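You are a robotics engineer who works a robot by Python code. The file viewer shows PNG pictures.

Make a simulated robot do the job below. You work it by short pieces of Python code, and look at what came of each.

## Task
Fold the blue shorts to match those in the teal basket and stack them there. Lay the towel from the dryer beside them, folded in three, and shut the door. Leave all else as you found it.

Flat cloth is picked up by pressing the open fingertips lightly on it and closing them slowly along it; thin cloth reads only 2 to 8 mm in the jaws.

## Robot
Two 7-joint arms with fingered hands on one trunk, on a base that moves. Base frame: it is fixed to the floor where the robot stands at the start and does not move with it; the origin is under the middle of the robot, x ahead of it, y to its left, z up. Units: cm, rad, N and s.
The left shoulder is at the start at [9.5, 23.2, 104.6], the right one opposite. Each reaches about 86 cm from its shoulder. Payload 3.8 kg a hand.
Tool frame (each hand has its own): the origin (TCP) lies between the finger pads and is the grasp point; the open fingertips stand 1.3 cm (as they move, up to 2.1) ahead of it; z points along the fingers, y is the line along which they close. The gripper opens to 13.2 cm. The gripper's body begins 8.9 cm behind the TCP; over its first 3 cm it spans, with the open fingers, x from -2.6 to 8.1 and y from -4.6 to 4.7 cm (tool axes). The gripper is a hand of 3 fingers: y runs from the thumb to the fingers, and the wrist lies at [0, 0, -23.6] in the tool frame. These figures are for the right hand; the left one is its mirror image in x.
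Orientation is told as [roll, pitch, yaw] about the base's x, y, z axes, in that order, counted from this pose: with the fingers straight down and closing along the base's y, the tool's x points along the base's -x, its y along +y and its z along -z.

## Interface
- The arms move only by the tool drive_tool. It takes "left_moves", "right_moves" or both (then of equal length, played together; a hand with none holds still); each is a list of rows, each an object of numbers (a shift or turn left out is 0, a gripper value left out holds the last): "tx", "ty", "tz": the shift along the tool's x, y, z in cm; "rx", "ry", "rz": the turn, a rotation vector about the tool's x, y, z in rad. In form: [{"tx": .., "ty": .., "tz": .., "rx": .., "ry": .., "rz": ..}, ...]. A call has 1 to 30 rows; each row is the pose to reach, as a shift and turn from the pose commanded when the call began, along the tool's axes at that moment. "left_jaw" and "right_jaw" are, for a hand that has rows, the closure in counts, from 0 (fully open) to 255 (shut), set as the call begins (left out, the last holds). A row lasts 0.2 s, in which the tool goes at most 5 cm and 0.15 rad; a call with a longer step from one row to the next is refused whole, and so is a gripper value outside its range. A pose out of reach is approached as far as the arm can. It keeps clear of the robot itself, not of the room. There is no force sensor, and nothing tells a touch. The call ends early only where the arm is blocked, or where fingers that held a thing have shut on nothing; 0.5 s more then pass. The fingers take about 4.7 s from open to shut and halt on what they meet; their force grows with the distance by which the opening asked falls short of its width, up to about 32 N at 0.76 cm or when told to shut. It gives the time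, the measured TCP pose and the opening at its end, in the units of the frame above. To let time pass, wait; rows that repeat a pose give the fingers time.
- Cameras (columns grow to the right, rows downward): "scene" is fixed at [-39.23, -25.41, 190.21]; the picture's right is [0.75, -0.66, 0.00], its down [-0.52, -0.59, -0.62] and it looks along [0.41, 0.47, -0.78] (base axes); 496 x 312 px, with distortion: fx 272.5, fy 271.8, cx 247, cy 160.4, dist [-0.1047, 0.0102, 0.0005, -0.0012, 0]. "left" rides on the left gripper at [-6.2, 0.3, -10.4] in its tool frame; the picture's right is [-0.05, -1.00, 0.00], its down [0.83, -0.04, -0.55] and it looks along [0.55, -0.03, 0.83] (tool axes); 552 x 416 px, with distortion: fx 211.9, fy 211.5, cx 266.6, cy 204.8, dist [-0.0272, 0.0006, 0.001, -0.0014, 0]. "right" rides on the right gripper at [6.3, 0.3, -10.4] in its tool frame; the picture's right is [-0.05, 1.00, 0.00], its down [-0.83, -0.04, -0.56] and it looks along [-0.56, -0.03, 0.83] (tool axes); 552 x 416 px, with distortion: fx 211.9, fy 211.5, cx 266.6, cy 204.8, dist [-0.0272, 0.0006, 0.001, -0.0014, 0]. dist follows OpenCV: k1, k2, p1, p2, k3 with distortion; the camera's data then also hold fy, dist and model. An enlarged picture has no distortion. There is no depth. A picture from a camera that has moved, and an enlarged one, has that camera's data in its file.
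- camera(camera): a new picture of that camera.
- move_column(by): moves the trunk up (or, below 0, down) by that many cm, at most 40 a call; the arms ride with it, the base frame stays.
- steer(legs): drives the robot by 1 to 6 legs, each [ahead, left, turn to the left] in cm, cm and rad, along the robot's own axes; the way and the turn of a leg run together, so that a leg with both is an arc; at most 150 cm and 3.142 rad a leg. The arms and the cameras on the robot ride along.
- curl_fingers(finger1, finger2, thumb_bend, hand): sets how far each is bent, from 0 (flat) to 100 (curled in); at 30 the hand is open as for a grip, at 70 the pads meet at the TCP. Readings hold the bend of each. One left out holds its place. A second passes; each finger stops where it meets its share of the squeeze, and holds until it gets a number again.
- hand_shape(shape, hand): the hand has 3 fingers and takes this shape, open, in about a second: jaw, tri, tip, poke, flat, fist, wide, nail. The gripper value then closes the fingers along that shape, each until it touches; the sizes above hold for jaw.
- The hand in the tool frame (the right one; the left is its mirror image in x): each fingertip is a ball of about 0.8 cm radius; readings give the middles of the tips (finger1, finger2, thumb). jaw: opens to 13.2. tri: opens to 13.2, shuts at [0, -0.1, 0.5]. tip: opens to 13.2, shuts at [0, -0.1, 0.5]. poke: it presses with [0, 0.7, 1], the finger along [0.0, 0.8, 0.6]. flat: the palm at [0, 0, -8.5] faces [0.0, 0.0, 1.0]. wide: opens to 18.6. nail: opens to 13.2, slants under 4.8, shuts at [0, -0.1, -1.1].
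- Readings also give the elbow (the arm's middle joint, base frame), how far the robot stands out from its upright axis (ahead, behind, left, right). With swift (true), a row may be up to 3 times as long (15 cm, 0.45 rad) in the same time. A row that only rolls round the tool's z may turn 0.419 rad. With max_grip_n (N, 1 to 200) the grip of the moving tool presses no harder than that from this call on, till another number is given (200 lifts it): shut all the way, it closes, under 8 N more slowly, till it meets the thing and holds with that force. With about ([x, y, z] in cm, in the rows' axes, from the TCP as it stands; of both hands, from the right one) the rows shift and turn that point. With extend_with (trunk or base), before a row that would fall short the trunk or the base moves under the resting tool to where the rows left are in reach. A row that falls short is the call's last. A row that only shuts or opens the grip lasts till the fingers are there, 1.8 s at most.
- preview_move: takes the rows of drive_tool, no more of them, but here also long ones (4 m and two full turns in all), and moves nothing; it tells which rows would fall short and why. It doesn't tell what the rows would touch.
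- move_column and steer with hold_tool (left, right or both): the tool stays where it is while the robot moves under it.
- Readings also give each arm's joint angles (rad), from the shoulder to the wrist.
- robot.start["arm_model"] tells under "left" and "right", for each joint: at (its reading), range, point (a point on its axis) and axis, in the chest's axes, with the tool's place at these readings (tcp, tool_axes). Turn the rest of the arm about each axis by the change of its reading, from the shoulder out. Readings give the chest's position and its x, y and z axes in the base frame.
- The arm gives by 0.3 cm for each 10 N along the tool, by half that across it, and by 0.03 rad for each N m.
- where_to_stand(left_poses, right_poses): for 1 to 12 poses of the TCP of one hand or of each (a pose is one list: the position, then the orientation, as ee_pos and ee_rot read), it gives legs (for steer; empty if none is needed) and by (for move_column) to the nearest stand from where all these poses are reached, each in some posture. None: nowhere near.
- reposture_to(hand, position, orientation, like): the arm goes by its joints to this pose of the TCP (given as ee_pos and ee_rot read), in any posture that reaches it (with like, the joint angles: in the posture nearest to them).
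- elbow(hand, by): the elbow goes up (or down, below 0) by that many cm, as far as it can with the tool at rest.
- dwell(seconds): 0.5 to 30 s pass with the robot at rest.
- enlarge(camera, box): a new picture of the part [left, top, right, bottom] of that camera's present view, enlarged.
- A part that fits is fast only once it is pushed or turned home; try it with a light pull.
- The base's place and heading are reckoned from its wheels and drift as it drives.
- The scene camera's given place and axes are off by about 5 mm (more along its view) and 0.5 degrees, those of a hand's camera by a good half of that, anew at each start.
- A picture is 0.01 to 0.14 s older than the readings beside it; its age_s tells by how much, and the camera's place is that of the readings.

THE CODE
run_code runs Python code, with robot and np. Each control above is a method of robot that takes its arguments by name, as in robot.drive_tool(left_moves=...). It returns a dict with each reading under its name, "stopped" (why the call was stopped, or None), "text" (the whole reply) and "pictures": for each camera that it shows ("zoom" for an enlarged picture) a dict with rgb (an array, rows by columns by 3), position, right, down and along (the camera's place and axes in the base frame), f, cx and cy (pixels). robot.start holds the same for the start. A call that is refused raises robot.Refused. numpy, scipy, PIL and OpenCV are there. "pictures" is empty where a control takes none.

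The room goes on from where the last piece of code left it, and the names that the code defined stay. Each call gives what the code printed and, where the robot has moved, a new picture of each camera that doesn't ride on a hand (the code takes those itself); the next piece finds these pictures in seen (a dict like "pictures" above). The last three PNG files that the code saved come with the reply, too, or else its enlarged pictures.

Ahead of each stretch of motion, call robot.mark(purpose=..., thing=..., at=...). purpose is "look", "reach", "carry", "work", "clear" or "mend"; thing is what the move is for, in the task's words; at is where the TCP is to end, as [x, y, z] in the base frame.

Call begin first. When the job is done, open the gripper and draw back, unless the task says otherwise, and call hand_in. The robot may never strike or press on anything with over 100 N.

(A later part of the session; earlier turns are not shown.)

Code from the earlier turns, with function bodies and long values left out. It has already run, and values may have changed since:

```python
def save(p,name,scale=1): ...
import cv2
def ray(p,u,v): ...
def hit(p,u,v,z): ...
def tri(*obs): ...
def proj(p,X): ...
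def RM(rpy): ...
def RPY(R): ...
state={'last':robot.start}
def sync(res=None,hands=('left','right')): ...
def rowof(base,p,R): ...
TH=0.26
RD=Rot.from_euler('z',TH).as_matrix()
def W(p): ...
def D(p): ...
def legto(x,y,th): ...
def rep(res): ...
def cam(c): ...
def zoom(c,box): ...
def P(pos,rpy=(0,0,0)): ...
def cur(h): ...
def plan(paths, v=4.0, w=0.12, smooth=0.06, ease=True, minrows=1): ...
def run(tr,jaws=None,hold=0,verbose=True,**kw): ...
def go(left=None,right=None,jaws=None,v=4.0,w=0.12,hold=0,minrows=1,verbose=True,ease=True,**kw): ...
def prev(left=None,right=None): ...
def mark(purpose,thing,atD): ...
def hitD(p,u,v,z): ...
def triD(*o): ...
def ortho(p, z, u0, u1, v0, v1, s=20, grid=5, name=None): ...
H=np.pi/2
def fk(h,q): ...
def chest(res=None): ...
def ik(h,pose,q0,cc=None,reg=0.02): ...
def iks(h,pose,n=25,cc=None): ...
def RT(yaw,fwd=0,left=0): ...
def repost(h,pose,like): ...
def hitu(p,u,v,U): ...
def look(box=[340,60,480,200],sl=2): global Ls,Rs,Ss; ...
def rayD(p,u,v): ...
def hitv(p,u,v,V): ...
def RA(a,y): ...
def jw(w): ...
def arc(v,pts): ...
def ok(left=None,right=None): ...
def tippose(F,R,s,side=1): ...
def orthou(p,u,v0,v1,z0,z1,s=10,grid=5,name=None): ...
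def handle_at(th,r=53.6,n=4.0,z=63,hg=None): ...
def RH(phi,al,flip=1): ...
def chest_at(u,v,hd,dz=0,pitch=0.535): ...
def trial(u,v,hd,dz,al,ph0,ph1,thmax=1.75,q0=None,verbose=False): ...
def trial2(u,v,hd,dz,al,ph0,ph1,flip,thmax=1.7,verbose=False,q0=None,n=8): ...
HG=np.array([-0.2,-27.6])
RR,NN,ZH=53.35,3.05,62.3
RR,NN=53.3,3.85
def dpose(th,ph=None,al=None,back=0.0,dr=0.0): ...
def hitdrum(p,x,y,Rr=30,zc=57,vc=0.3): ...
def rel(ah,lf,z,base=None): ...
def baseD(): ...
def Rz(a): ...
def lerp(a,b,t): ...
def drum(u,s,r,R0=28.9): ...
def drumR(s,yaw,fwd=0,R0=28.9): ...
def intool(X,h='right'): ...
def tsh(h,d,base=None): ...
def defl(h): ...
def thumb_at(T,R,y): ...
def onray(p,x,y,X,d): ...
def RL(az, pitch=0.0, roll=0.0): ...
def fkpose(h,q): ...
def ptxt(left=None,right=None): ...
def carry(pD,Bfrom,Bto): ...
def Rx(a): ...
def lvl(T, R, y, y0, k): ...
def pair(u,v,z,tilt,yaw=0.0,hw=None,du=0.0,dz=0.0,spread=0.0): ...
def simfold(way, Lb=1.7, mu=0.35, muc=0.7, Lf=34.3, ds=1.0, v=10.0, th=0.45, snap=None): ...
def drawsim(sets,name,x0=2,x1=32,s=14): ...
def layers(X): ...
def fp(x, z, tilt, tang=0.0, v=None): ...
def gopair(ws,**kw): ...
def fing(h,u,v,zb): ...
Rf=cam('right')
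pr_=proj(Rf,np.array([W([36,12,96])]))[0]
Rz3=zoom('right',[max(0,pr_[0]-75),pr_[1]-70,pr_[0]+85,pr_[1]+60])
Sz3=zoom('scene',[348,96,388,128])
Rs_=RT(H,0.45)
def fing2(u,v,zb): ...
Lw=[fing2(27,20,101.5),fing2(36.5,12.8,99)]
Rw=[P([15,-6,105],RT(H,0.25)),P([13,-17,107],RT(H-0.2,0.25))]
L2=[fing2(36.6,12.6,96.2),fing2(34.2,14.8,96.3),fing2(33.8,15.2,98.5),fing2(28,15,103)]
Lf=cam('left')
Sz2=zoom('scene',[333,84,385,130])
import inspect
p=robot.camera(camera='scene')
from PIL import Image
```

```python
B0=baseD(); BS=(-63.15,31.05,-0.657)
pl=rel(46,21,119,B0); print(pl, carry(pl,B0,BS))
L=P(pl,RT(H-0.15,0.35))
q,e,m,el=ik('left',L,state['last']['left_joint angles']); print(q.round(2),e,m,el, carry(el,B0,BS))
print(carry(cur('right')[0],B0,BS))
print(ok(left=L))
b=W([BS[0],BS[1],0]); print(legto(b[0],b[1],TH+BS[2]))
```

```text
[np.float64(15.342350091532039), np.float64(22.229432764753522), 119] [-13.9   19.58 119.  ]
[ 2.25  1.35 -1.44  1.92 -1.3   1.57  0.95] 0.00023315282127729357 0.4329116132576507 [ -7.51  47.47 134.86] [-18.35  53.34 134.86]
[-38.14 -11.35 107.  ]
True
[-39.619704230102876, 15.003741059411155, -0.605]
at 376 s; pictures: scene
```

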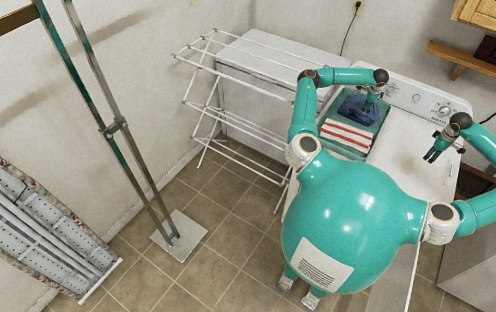

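```python
mark('clear','blue shorts',pl)
r=go(left=L,v=4.0)
if not r['stopped']:
    mark('reach','dryer door',carry(cur('right')[0],B0,BS))
    res=robot.steer(legs=[legto(b[0],b[1],TH+BS[2])]); state['last']=res; sync(res); rep(res)
    Rs=cam('right'); save(Rs,'r.png',2)
    Ls=cam('left'); save(Ls,'l.png',2)
    S=cam('scene'); save(S,'s.png',3)
```

```text
t 377.7 stopped None
  left D [ 15.02  22.26 119.24] rpyD [-0.35 -0.05  1.43] w 5.17 elbowD [ -6.  48. 132.] q [2.066, 1.333, -1.171, 1.925, -1.358, 1.7, 0.984]
  right D [ 12.64 -16.98 107.23] rpyD [-0.24 -0.05  1.38] w 3.55 elbowD [ -7. -43. 125.] q [1.745, 1.23, -1.089, 2.039, -1.496, 1.613, 1.367]
  base D [-31.69   3.65] -0.052 trunk [-46.2, 1.9] chest [-31.74   3.42 116.6 ]
   left off cmd by [-0.33  0.03  0.24]
t 380.6 stopped None
  left D [-13.67  20.25 119.36] rpyD [-0.35 -0.05  0.83] w 5.17 elbowD [-16.  53. 132.] q [2.066, 1.332, -1.171, 1.92, -1.36, 1.702, 0.984]
  right D [-37.79 -10.78 107.33] rpyD [-0.24 -0.05  0.78] w 3.55 elbowD [-69. -22. 125.] q [1.747, 1.23, -1.089, 2.039, -1.496, 1.613, 1.367]
  base D [-62.76  31.37] -0.652 trunk [-46.1, 2.0] chest [-62.94  31.09 116.63]
at 381 s; pictures: scene, r.png, l.png, s.png
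```

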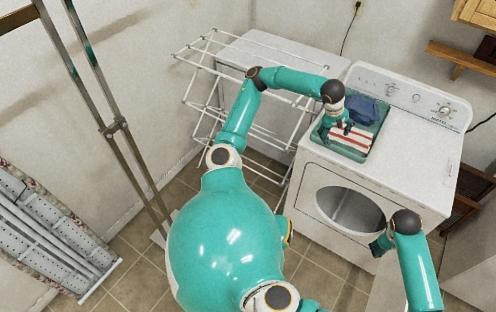

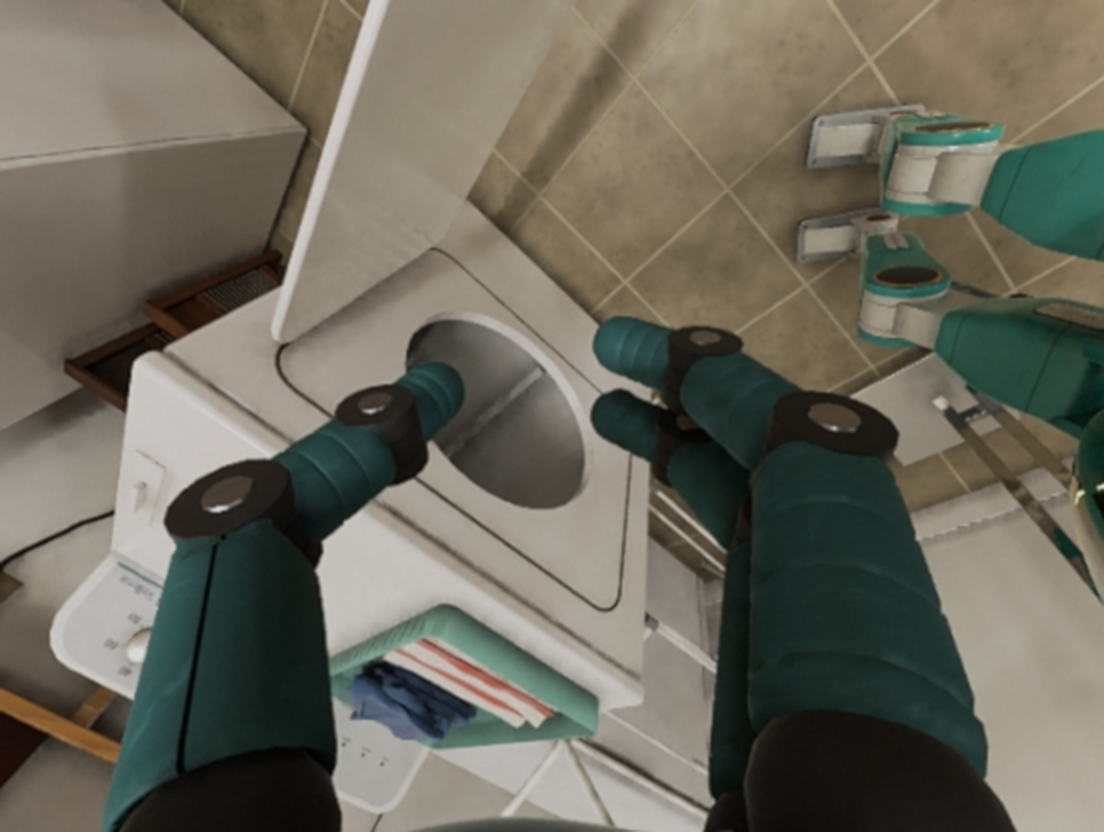

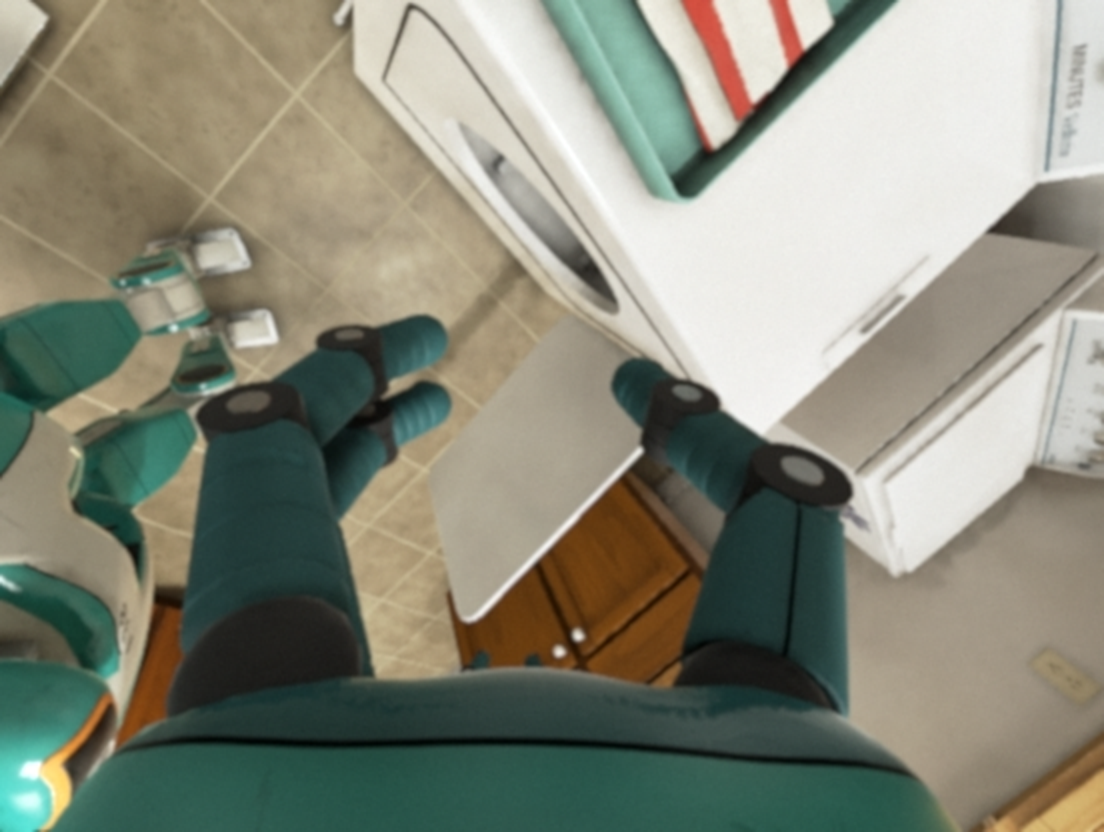

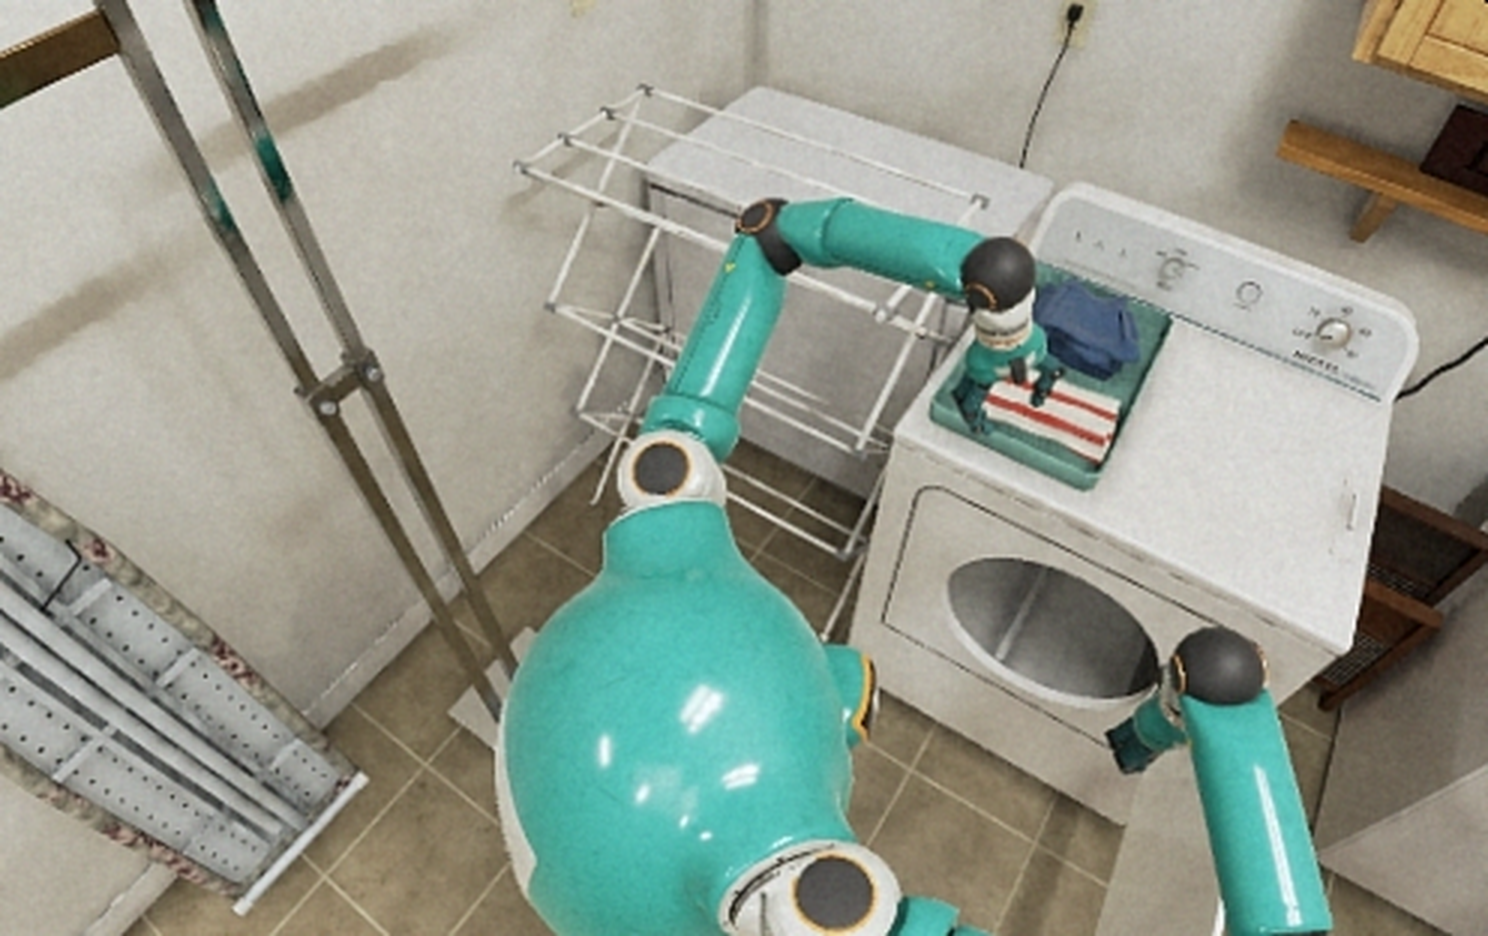

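```python
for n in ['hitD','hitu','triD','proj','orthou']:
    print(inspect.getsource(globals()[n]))
print('R hinge end',hitD(Rs,(278/2,333/2),83) if True else None)
print('R edge',hitD(Rs,(378/2,0/2),83))
print('L edge',hitD(Ls,(640/2,452/2),83),hitD(Ls,(478/2,612/2),83))
print('L dryer corner', hitD(Ls,(762/2,435/2),92), 'R', hitD(Rs,(148/2,358/2),92), hitD(Rs,(640/2,690/2),92))
print('S', hitD(S,(1345/3,652/3),92), hitD(S,(893/3,437/3),92))
```

```text
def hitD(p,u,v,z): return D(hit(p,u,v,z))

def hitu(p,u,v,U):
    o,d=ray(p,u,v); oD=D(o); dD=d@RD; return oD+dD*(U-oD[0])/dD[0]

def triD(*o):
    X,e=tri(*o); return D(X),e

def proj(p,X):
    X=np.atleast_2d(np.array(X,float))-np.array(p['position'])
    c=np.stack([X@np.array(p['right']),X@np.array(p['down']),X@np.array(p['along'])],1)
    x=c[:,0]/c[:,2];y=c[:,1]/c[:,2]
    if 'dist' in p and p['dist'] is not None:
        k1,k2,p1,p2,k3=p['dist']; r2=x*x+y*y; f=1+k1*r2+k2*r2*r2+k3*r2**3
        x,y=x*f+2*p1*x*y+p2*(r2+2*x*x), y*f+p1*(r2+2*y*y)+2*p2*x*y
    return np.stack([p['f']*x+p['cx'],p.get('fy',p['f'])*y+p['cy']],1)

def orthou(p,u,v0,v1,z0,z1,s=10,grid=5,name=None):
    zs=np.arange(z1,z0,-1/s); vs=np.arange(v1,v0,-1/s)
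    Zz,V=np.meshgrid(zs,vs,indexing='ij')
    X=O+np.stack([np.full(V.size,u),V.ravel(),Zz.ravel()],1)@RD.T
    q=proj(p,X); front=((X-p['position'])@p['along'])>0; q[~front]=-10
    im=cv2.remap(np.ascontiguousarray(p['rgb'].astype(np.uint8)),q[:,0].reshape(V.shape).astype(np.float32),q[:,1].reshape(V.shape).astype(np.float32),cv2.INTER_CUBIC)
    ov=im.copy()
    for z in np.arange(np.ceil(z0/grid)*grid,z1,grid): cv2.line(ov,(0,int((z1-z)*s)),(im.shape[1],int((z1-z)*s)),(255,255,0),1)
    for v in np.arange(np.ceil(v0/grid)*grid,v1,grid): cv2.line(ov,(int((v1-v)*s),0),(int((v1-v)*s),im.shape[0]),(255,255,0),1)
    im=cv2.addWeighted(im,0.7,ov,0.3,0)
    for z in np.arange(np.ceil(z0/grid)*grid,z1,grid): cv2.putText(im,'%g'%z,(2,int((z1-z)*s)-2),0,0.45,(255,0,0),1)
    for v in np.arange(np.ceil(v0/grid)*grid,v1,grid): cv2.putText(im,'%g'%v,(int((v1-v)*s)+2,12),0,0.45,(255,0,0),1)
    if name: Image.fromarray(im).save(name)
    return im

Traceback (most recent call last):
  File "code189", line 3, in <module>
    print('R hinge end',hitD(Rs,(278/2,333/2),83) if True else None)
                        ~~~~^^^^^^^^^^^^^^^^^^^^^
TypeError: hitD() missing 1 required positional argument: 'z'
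at 381 s; pictures: none, as the robot has not moved
```

```python
print('R hinge end',hitD(Rs,278/2,333/2,83))
print('R edge',hitD(Rs,378/2,0/2,83))
print('L edge',hitD(Ls,640/2,452/2,83),hitD(Ls,478/2,612/2,83))
print('L dryer corner', hitD(Ls,762/2,435/2,92), 'R', hitD(Rs,148/2,358/2,92), hitD(Rs,640/2,690/2,92))
print('S', hitD(S,1345/3,652/3,92), hitD(S,893/3,437/3,92))
def overlay(pic,ptsD,name,s=2):
    im=np.ascontiguousarray(np.array(Image.fromarray(pic['rgb'].astype(np.uint8)).resize((pic['rgb'].shape[1]*s,pic['rgb'].shape[0]*s),Image.LANCZOS)))
    for q in proj(pic,[W(x) for x in ptsD]):
        if np.all(np.abs(q)<2000): cv2.circle(im,(int((q[0]+.5)*s),int((q[1]+.5)*s)),2,(255,0,0),-1)
    Image.fromarray(im).save(name)
pts=[handle_at(1.66,r,0,83) for r in np.arange(0,59,4)]+[handle_at(1.66,58,0,z) for z in np.arange(32,84,4)]+[handle_at(0,r,-0.5,83) for r in np.arange(0,59,4)]+[handle_at(0,58,-0.5,z) for z in np.arange(32,84,4)]
overlay(Rs,pts,'r.png'); overlay(Ls,pts,'l.png')
```

```text
R hinge end [ -4.16 -27.81  83.  ]
R edge [-36.3  -31.06  83.  ]
L edge [-12.95 -28.68  83.  ] [-53.79 -31.33  83.  ]
L dryer corner [  2.28 -34.21  92.  ] R [ -0.29 -33.86  92.  ] [-1.07 36.13 92.  ]
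S [ -1.87 -35.6   92.  ] [-2.17 36.23 92.  ]
at 381 s; pictures: r.png, l.png
```

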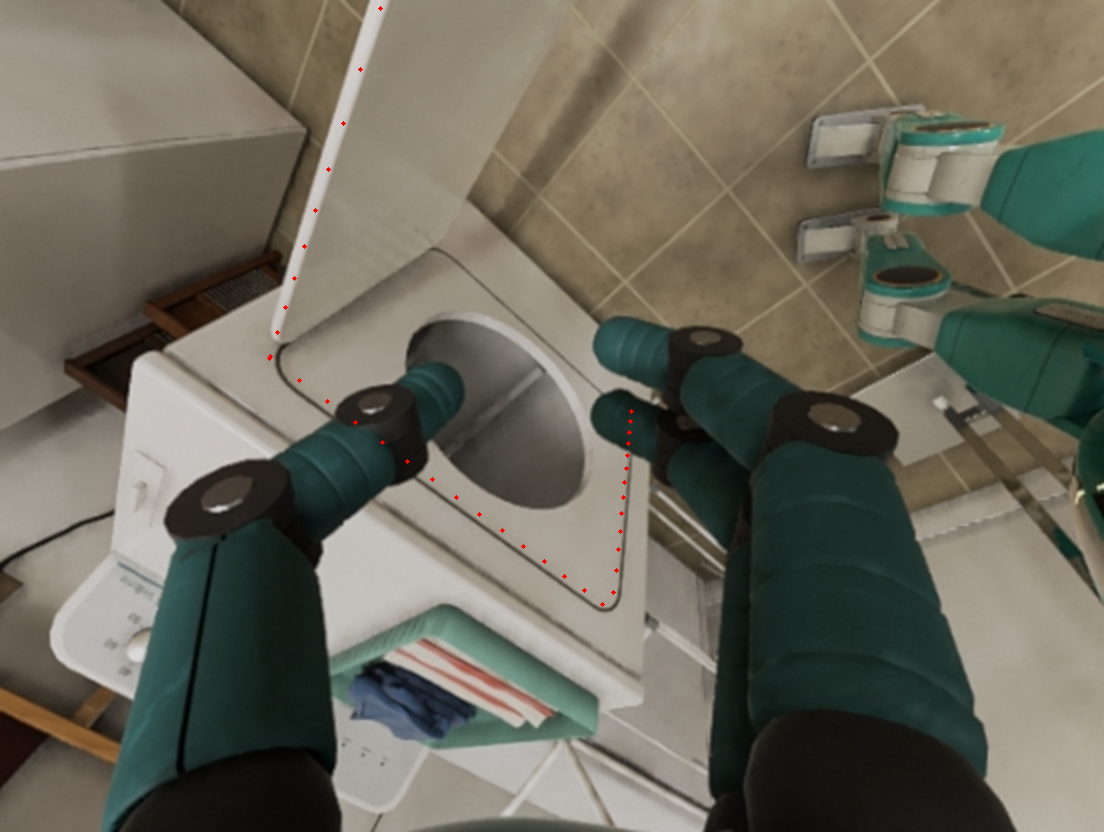

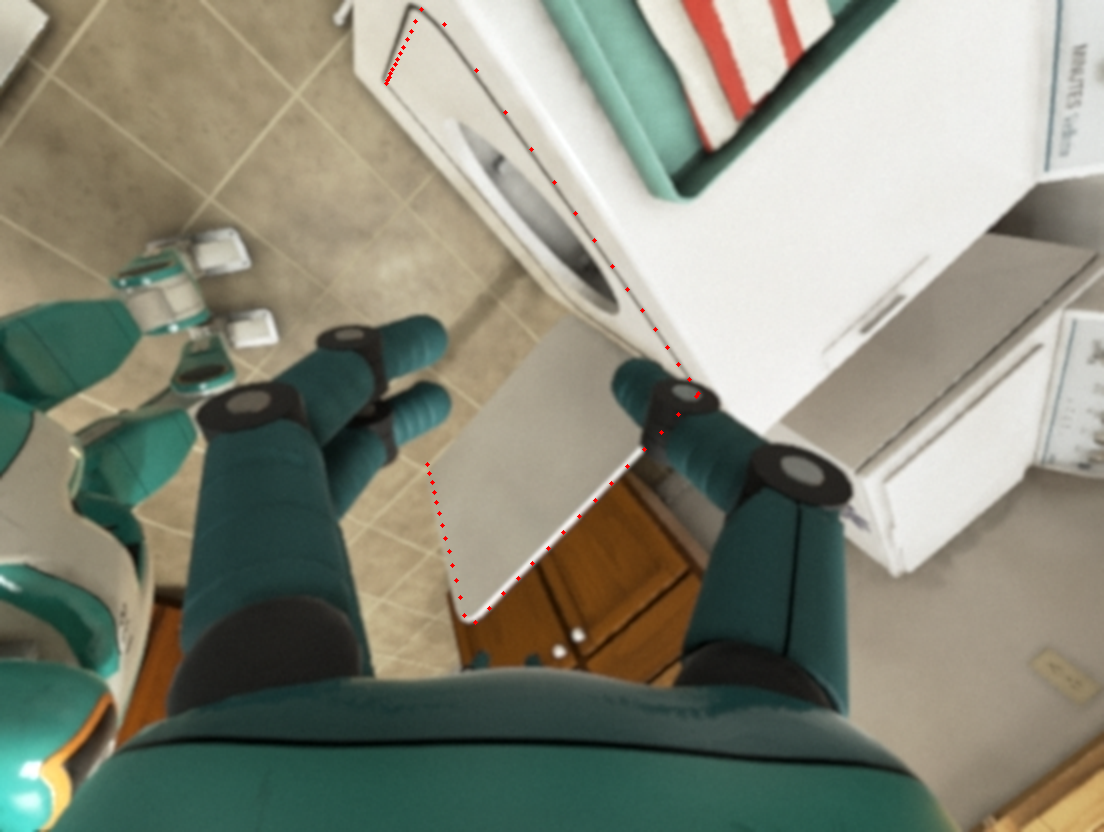

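```python
mark('reach','dryer door handle',[-54,-38.4,69.6])
res=robot.move_column(by=-13); state['last']=res; sync(res); rep(res)
path=[P([-47,-25,93],RT(0.95,0.12)),P([-52,-39.5,91],RT(1.05,0.10,0.15)),P([-54,-39,69.6],RH(1.15,1.05,-1))]
q=state['last']['right_joint angles']
for p_ in path+[dpose(1.66,back=4),dpose(1.66)]+[dpose(t) for t in (1.4,1.1,0.8,0.5,0.25,0,-0.015)]:
    q,e,m,el=ik('right',p_,q); print(D(p_[0]).round(1),q.round(2),round(e,2),round(m,2),el.round(0))
print(ok(right=path+[dpose(1.66)]+[dpose(t) for t in (1.4,1.1,0.8,0.5,0.25,0,-0.015)]))
for p_ in path+[dpose(1.66)]: print((RD.T@p_[1]).round(2).T)
```

```text
t 382.8 stopped None
  left D [-13.68  20.27 106.45] rpyD [-0.36 -0.05  0.83] w 5.17 elbowD [-10.  48. 113.] q [2.115, 1.33, -0.693, 2.053, -1.368, 2.009, 1.152]
  right D [-37.78 -10.78  94.43] rpyD [-0.24 -0.05  0.78] w 3.55 elbowD [-63. -25. 105.] q [1.796, 1.229, -0.66, 2.197, -1.501, 1.906, 1.513]
  base D [-62.77  31.39] -0.652 trunk [-33.1, 15.0] chest [-58.98  28.06 103.2 ]
[-47. -25.  93.] [ 1.79  1.78 -0.96  1.96 -1.26  1.6   0.66] 0.0 0.41 [-79. -23. 111.]
[-52.  -39.5  91. ] [ 1.98  1.72 -1.37  1.3  -1.17  1.65 -0.06] 0.0 0.35 [-77. -24. 111.]
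[-54.  -39.   69.6] [ 1.45  1.46 -1.39  0.87 -0.77  1.46 -0.64] 0.0 0.55 [-73. -26. 101.]
[-53.4 -37.5  65.5] [ 1.44  1.18 -1.47  0.43 -0.68  1.67 -0.92] 0.0 0.34 [-66. -25.  95.]
[-52.7 -35.2  62.3] [ 1.37  1.22 -1.43  0.62 -0.69  1.53 -0.86] 0.0 0.47 [-68. -25.  95.]
[-52.9 -21.4  62.3] [ 0.95  1.56 -1.06  1.58 -0.78  1.   -0.39] 0.0 0.93 [-80. -24.  99.]
[-48.8  -6.1  62.3] [ 0.58  1.46 -0.71  2.11 -1.37  0.64  0.41] 0.0 0.4 [-84. -22.  95.]
[-40.3   7.4  62.3] [ 0.65  0.97 -0.8   2.32 -2.37  0.89  1.43] 0.0 0.19 [-79. -17.  81.]
[-28.2  17.8  62.3] [ 0.89  0.45 -1.    2.09 -2.82  1.18  1.87] 0.0 0.04 [-65.  -8.  74.]
[-16.2  23.4  62.3] [ 1.36  0.22 -1.28  1.64 -2.82  1.08  2.37] 0.0 0.04 [-49.  -5.  80.]
[-3.1 25.9 62.3] [ 1.75 -0.12 -1.49  0.89 -2.5   0.76  2.52] 0.0 0.28 [-40.   5.  89.]
[-2.3 25.9 62.3] [ 1.78 -0.15 -1.52  0.82 -2.45  0.72  2.5 ] 0.0 0.25 [-40.   6.  90.]
True
[[-0.58 -0.81 -0.07]
 [-0.81  0.58 -0.1 ]
 [ 0.12  0.   -0.99]]
[[-0.49 -0.85 -0.18]
 [-0.87  0.5  -0.01]
 [ 0.1   0.15 -0.98]]
[[-0.35 -0.79 -0.5 ]
 [-0.91  0.41  0.  ]
 [ 0.2   0.45 -0.87]]
[[-0.23 -0.76 -0.61]
 [-0.96  0.29  0.  ]
 [ 0.18  0.58 -0.8 ]]
at 383 s; pictures: scene
```

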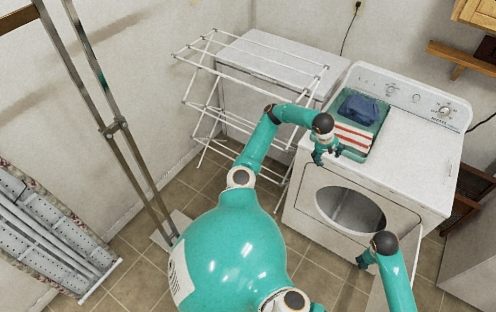

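```python
r=go(right=path,jaws={'right':jw(4.2)},v=4.2)
Rs=cam('right')
hp=[handle_at(1.66,RR,NN,z) for z in np.arange(53,66.1,1)]
overlay(Rs,hp+[handle_at(1.66,58,0.7,z) for z in np.arange(32,84,2)],'r.png')
Ls=cam('left'); overlay(Ls,pts,'l.png')
```

```text
t 386.1 stopped None
  left D [-13.65  20.22 106.32] rpyD [-0.35 -0.05  0.83] w 5.17 elbowD [-10.  48. 113.] q [2.122, 1.328, -0.695, 2.047, -1.367, 2.014, 1.152]
  right D [-53.95 -38.98  69.36] rpyD [-0.   -0.52  1.16] w 4.12 elbowD [-74. -25.  97.] q [1.19, 1.391, -0.84, 0.864, -1.073, 1.581, -0.55]
  base D [-62.77  31.39] -0.652 trunk [-33.1, 15.0] chest [-58.91  28.02 103.02]
at 386 s; pictures: scene, r.png, l.png
```

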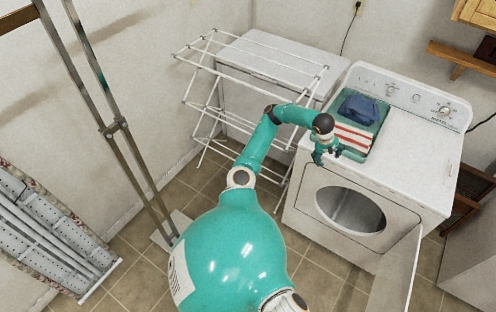

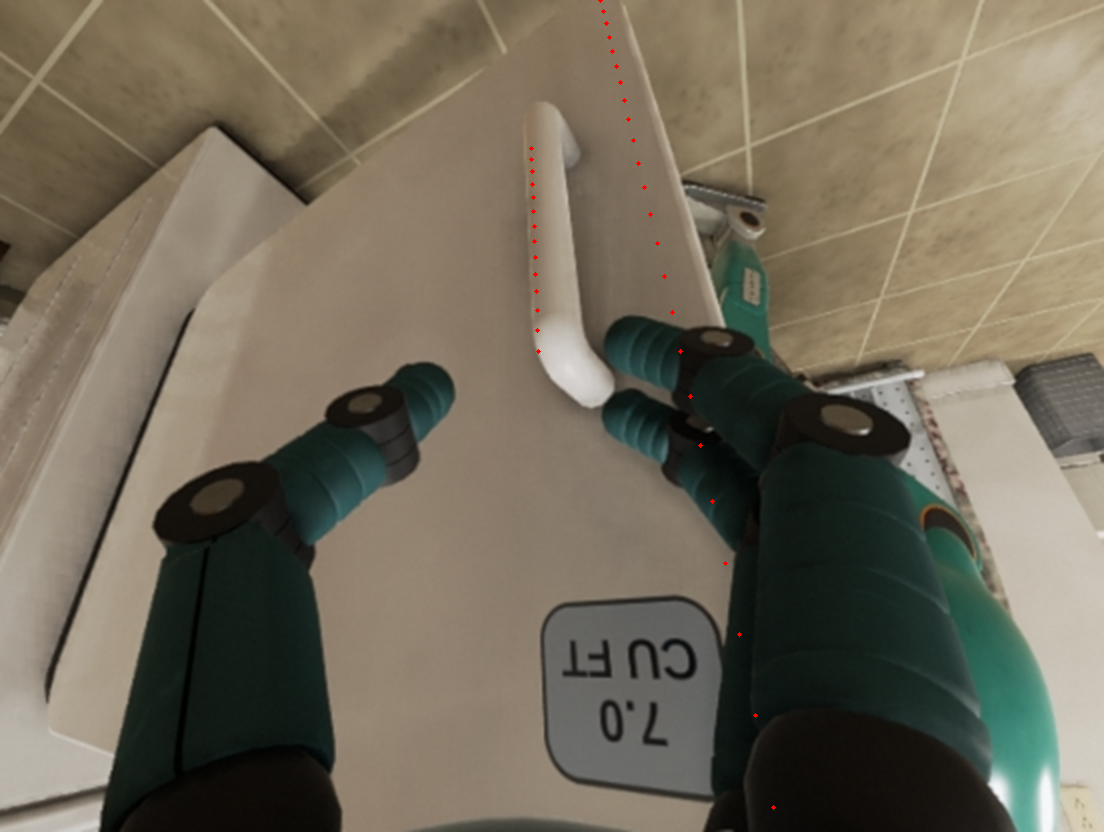

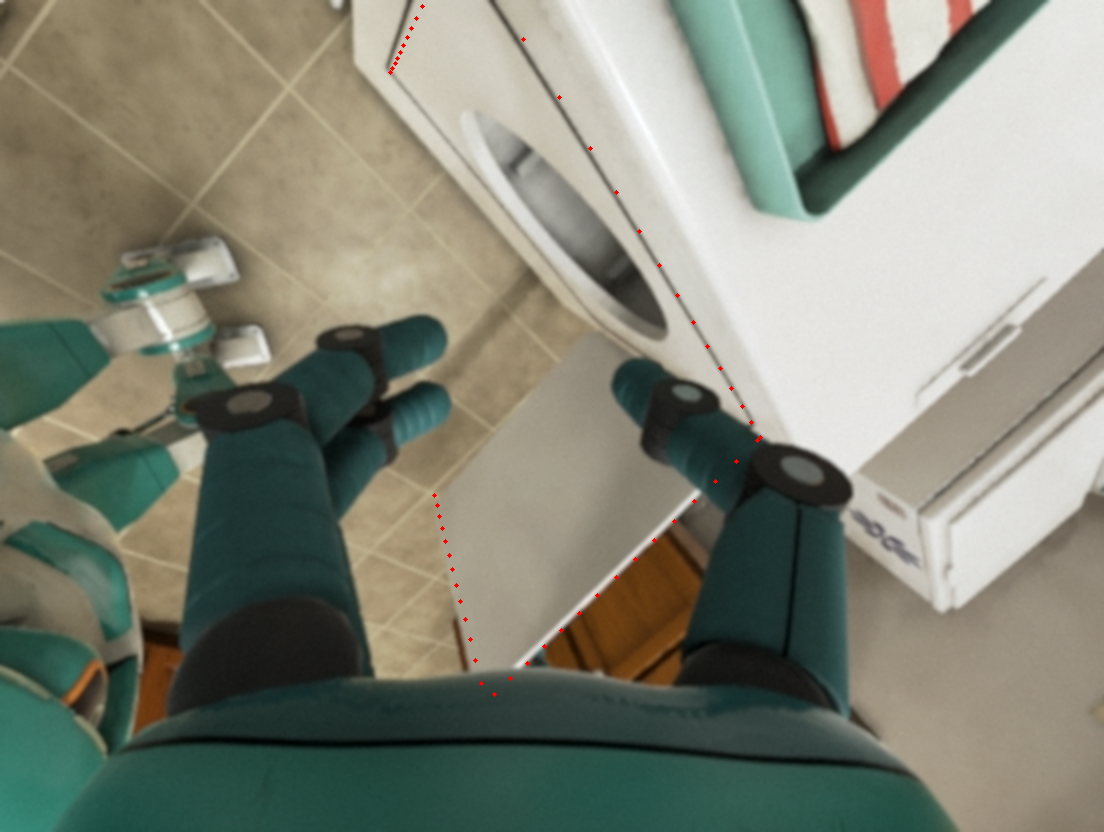

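```python
def bearing(pic,pxs):
    o=D(pic['position']); out=[]
    for (x,y) in pxs:
        _,d=ray(pic,x/2-0.25,y/2-0.25); d=d@RD; out.append(np.arctan2(d[1],d[0]))
    return o,np.array(out)
def cross(o1,a1,o2,a2):
    d1=np.array([np.cos(a1),np.sin(a1)]);d2=np.array([np.cos(a2),np.sin(a2)])
    t=np.linalg.solve(np.c_[d1,-d2],o2[:2]-o1[:2]); return o1[:2]+t[0]*d1
oR,aE=bearing(Rs,[(625,5),(660,110),(690,215),(724,322)]); print(oR,aE)
oL,aL=bearing(Ls,[(433,502),(453,585),(472,660)]); print(oL,aL)
print('free edge inner corner',cross(oR,aE.mean(),oL,aL.mean()),'model',handle_at(1.66,58,-0.7,0))
_,aH1=bearing(Rs,[(524,130),(527,200),(531,260),(535,320)]); _,aH2=bearing(Rs,[(566,190),(574,250),(582,320)])
print(aH1,aH2); aH=(aH1.mean()+aH2.mean())/2; half=(aH2.mean()-aH1.mean())/2
dist=0.95/np.sin(abs(half)); print('handle dist',dist,oR[:2]+dist*np.array([np.cos(aH),np.sin(aH)]),'model',handle_at(1.66,RR,NN,0))
_,aG=bearing(Rs,[(48,700),(100,550),(190,318)]); print('hinge edge',aG, [oR[1]+(u-oR[0])*np.tan(aG.mean()) for u in (-1,0)])
print('top edge L',[hitD(Ls,x/2,y/2,83).round(1) for x,y in [(695,493),(600,583),(520,662)]])
Z=zoom('right',[220,30,380,230]); save(Z,'z.png',2)
```

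```text
[-58.68 -48.67  75.38] [1.62 1.63 1.63 1.64]
[-12.74  26.99 116.25] [-2.23 -2.23 -2.23]
free edge inner corner [-59.57 -33.86] model [-58.03 -32.07   0.  ]
[1.12 1.12 1.13 1.13] [1.26 1.27 1.27]
handle dist 13.402160570369665 [-53.77 -36.2 ] model [-52.95 -36.18   0.  ]
hinge edge [0.33 0.32 0.32] [np.float64(-29.279515911603266), np.float64(-28.943381546604424)]
top edge L [array([-11.3, -27.4,  83. ]), array([-30.2, -28.7,  83. ]), array([-48.3, -30.7,  83. ])]
at 386 s; pictures: z.png
```

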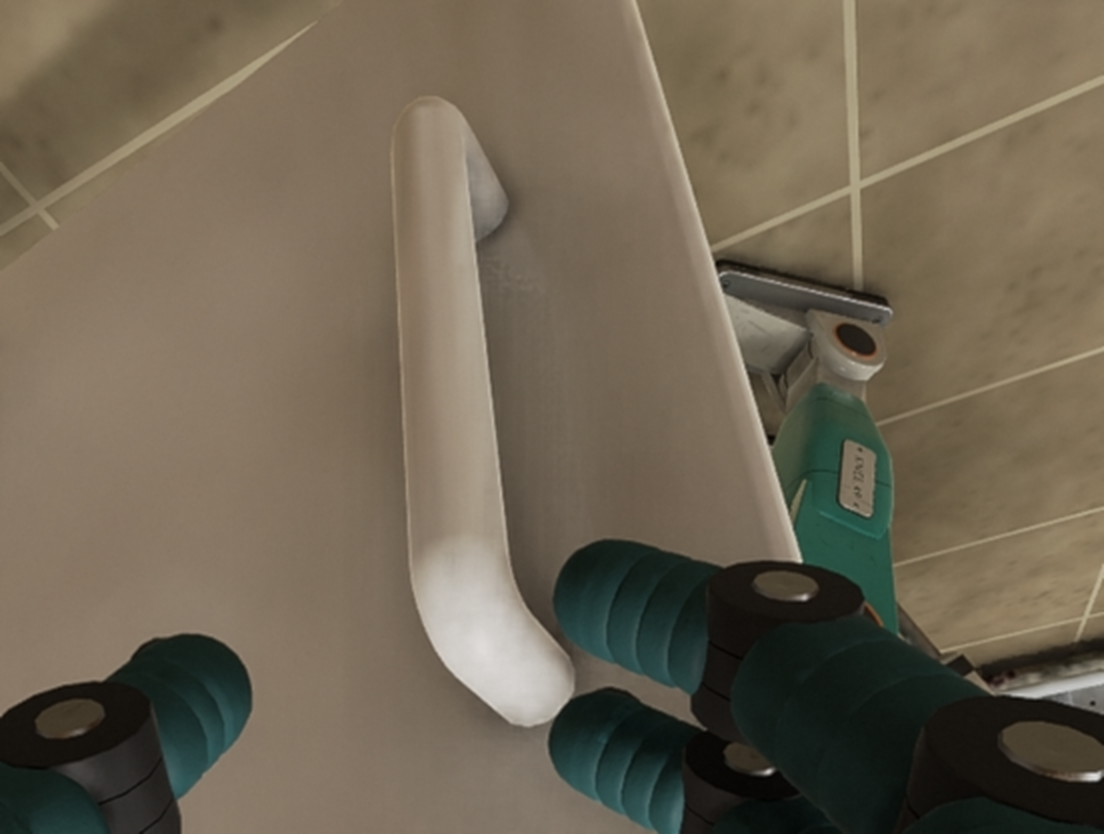

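```python
HG_old=np.array(HG,float).copy(); HG=HG_old+np.array([-0.8,0.0])
g=dpose(1.66); print(D(g[0]), ok(right=[dpose(1.66,back=3),g]))
mark('reach','dryer door handle',D(g[0]))
r=go(right=[dpose(1.66,back=3),g],v=2.5)
Rs=cam('right'); overlay(Rs,[handle_at(1.66,RR,NN,z) for z in np.arange(50,66.1,1)],'r0.png')
```

```text
[-53.45 -35.23  62.3 ] True
t 387.6 stopped None
  left D [-13.65  20.22 106.31] rpyD [-0.35 -0.05  0.83] w 5.17 elbowD [-10.  48. 113.] q [2.121, 1.326, -0.695, 2.047, -1.367, 2.014, 1.152]
  right D [-53.38 -35.19  62.08] rpyD [ 0.   -0.65  1.27] w 4.12 elbowD [-70. -24.  92.] q [1.182, 1.187, -0.867, 0.637, -1.087, 1.639, -0.771]
  base D [-62.77  31.39] -0.652 trunk [-33.1, 15.0] chest [-58.9   28.01 103.02]
at 388 s; pictures: scene, r0.png
```

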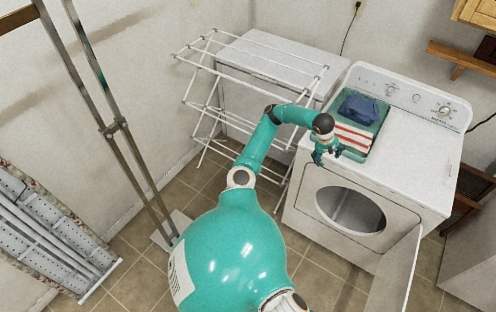

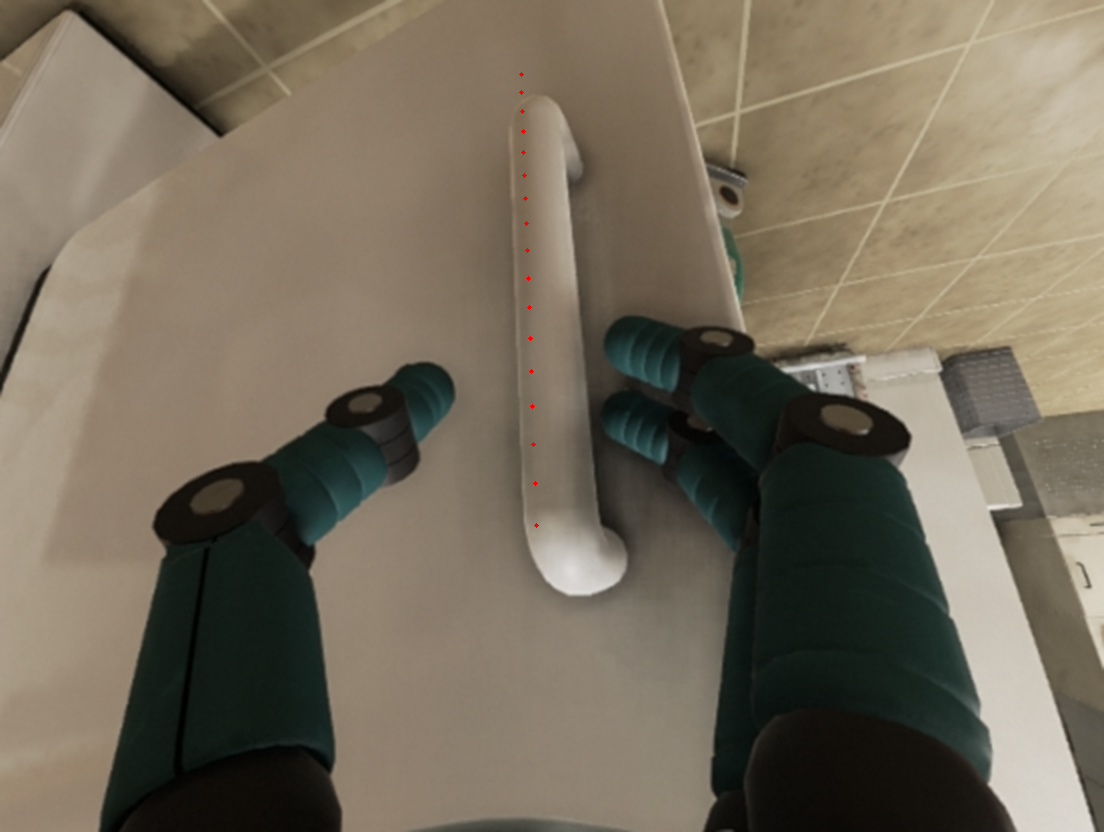

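```python
oR2,b1=bearing(Rs,[(510,140),(514,250),(520,380),(524,490)]); _,b2=bearing(Rs,[(569,200),(578,290),(587,380),(597,490)])
aH_=(b1.mean()+b2.mean())/2; hf=abs(b2.mean()-b1.mean())/2; print(b1,b2)
d2=0.95/np.sin(hf); X=oR2[:2]+d2*np.array([np.cos(aH_),np.sin(aH_)]); print(oR2,d2,X,'model',handle_at(1.66,RR,NN,0))
print('tri',cross(oR,aH,oR2,aH_))
_,aE2=bearing(Rs,[(663,5),(690,115),(718,220),(745,325)]); print(aE2,'edge tri',cross(oR,aE.mean(),oR2,aE2.mean()))
Ls2=cam('left'); _,aL2=bearing(Ls2,[(433,502),(453,585),(472,660)])
d=np.abs(Ls2['rgb'].astype(int)-Ls['rgb'].astype(int)).sum(2)
a=np.hstack([Ls['rgb'][220:345,200:360],Ls2['rgb'][220:345,200:360]]).astype(np.uint8)
Image.fromarray(a).resize((1280,500),Image.LANCZOS).save('cmp.png')
print(np.array(Ls2['position'])-np.array(Ls['position']))
```

```text
[1.2  1.2  1.21 1.22] [1.37 1.38 1.38 1.39]
[-57.11 -46.01  66.68] 11.038900790258797 [-54.09 -35.4 ] model [-53.75 -36.18   0.  ]
tri [-55.75 -41.23]
[1.75 1.75 1.76 1.77] edge tri [-59.63 -32.81]
[ 0.    0.   -0.01]
at 388 s; pictures: cmp.png
```

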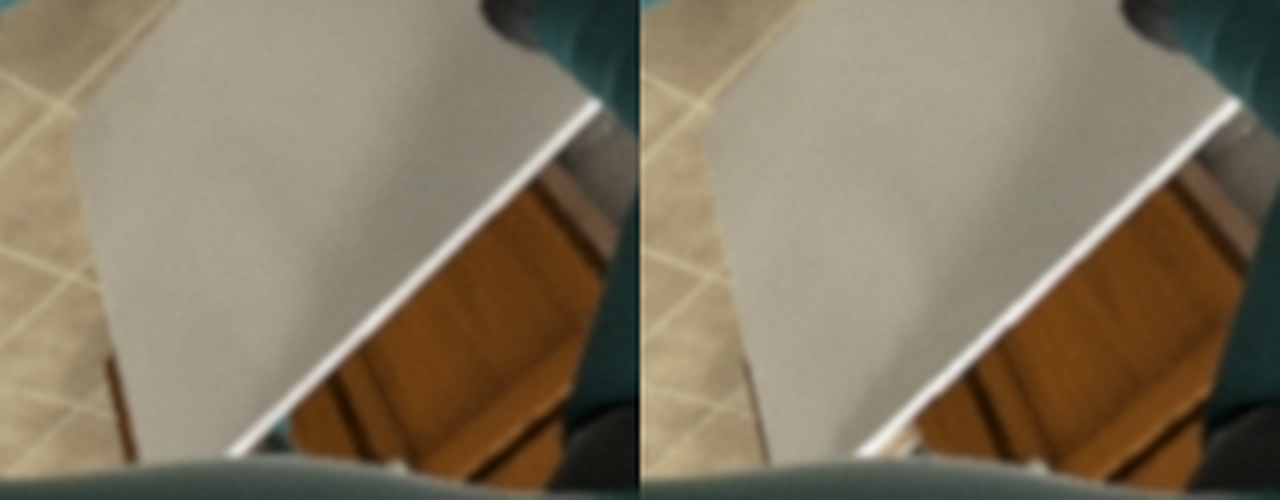

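```python
HG=np.array([-1.05,-27.6])
def dp2(th,deep=0.45):
    ph=np.interp(th,[0,0.4,0.8,1.2,1.6,1.8],[0.17,0.38,0.68,0.98,1.24,1.35]); al=np.interp(th,[0,1.0,1.6],[0.85,0.85,0.92])
    return P(handle_at(th,RR+0.2,NN,ZH)+deep*np.array([np.cos(ph),np.sin(ph),0]),RH(ph,al,-1))
g=dp2(1.645); print(D(g[0]))
arc=[dp2(t) for t in np.linspace(1.645,0.06,25)[1:]]
print(ok(right=[g]+arc))
r=go(right=g,jaws={'right':255},minrows=3,hold=3,max_grip_n=12)
Rs=cam('right'); save(Rs,'r0.png',2)
print(r['right_width'])
if 1.2<r['right_width']<2.6 and not r['stopped']:
    mark('work','dryer door',D(arc[-1][0]))
    r=go(right=arc,v=3.8)
    Rs=cam('right'); save(Rs,'r.png',2)
    Ls=cam('left'); save(Ls,'l.png',2)
```

```text
[-53.98 -34.98  62.3 ]
True
t 389.3 stopped None
  left D [-13.66  20.22 106.31] rpyD [-0.35 -0.05  0.83] w 5.17 elbowD [-10.  48. 113.] q [2.121, 1.326, -0.695, 2.047, -1.367, 2.014, 1.152]
  right D [-53.88 -34.97  62.13] rpyD [ 0.   -0.65  1.26] w 1.21 elbowD [-71. -24.  92.] q [1.15, 1.213, -0.857, 0.689, -1.072, 1.62, -0.75]
  base D [-62.77  31.39] -0.652 trunk [-33.1, 15.0] chest [-58.91  28.02 103.02]
1.21
t 394.8 stopped None
  left D [-13.64  20.21 106.31] rpyD [-0.35 -0.05  0.83] w 5.17 elbowD [-10.  48. 113.] q [2.121, 1.326, -0.695, 2.047, -1.367, 2.014, 1.152]
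  right D [-7.64 25.72 62.14] rpyD [ 0.01 -0.73  0.19] w 0.45 elbowD [-44.   2.  83.] q [1.506, -0.009, -1.26, 1.208, -2.766, 0.963, 2.403]
  base D [-62.77  31.39] -0.652 trunk [-33.1, 15.0] chest [-58.89  28.   103.04]
at 395 s; pictures: scene, r0.png, r.png, l.png
```

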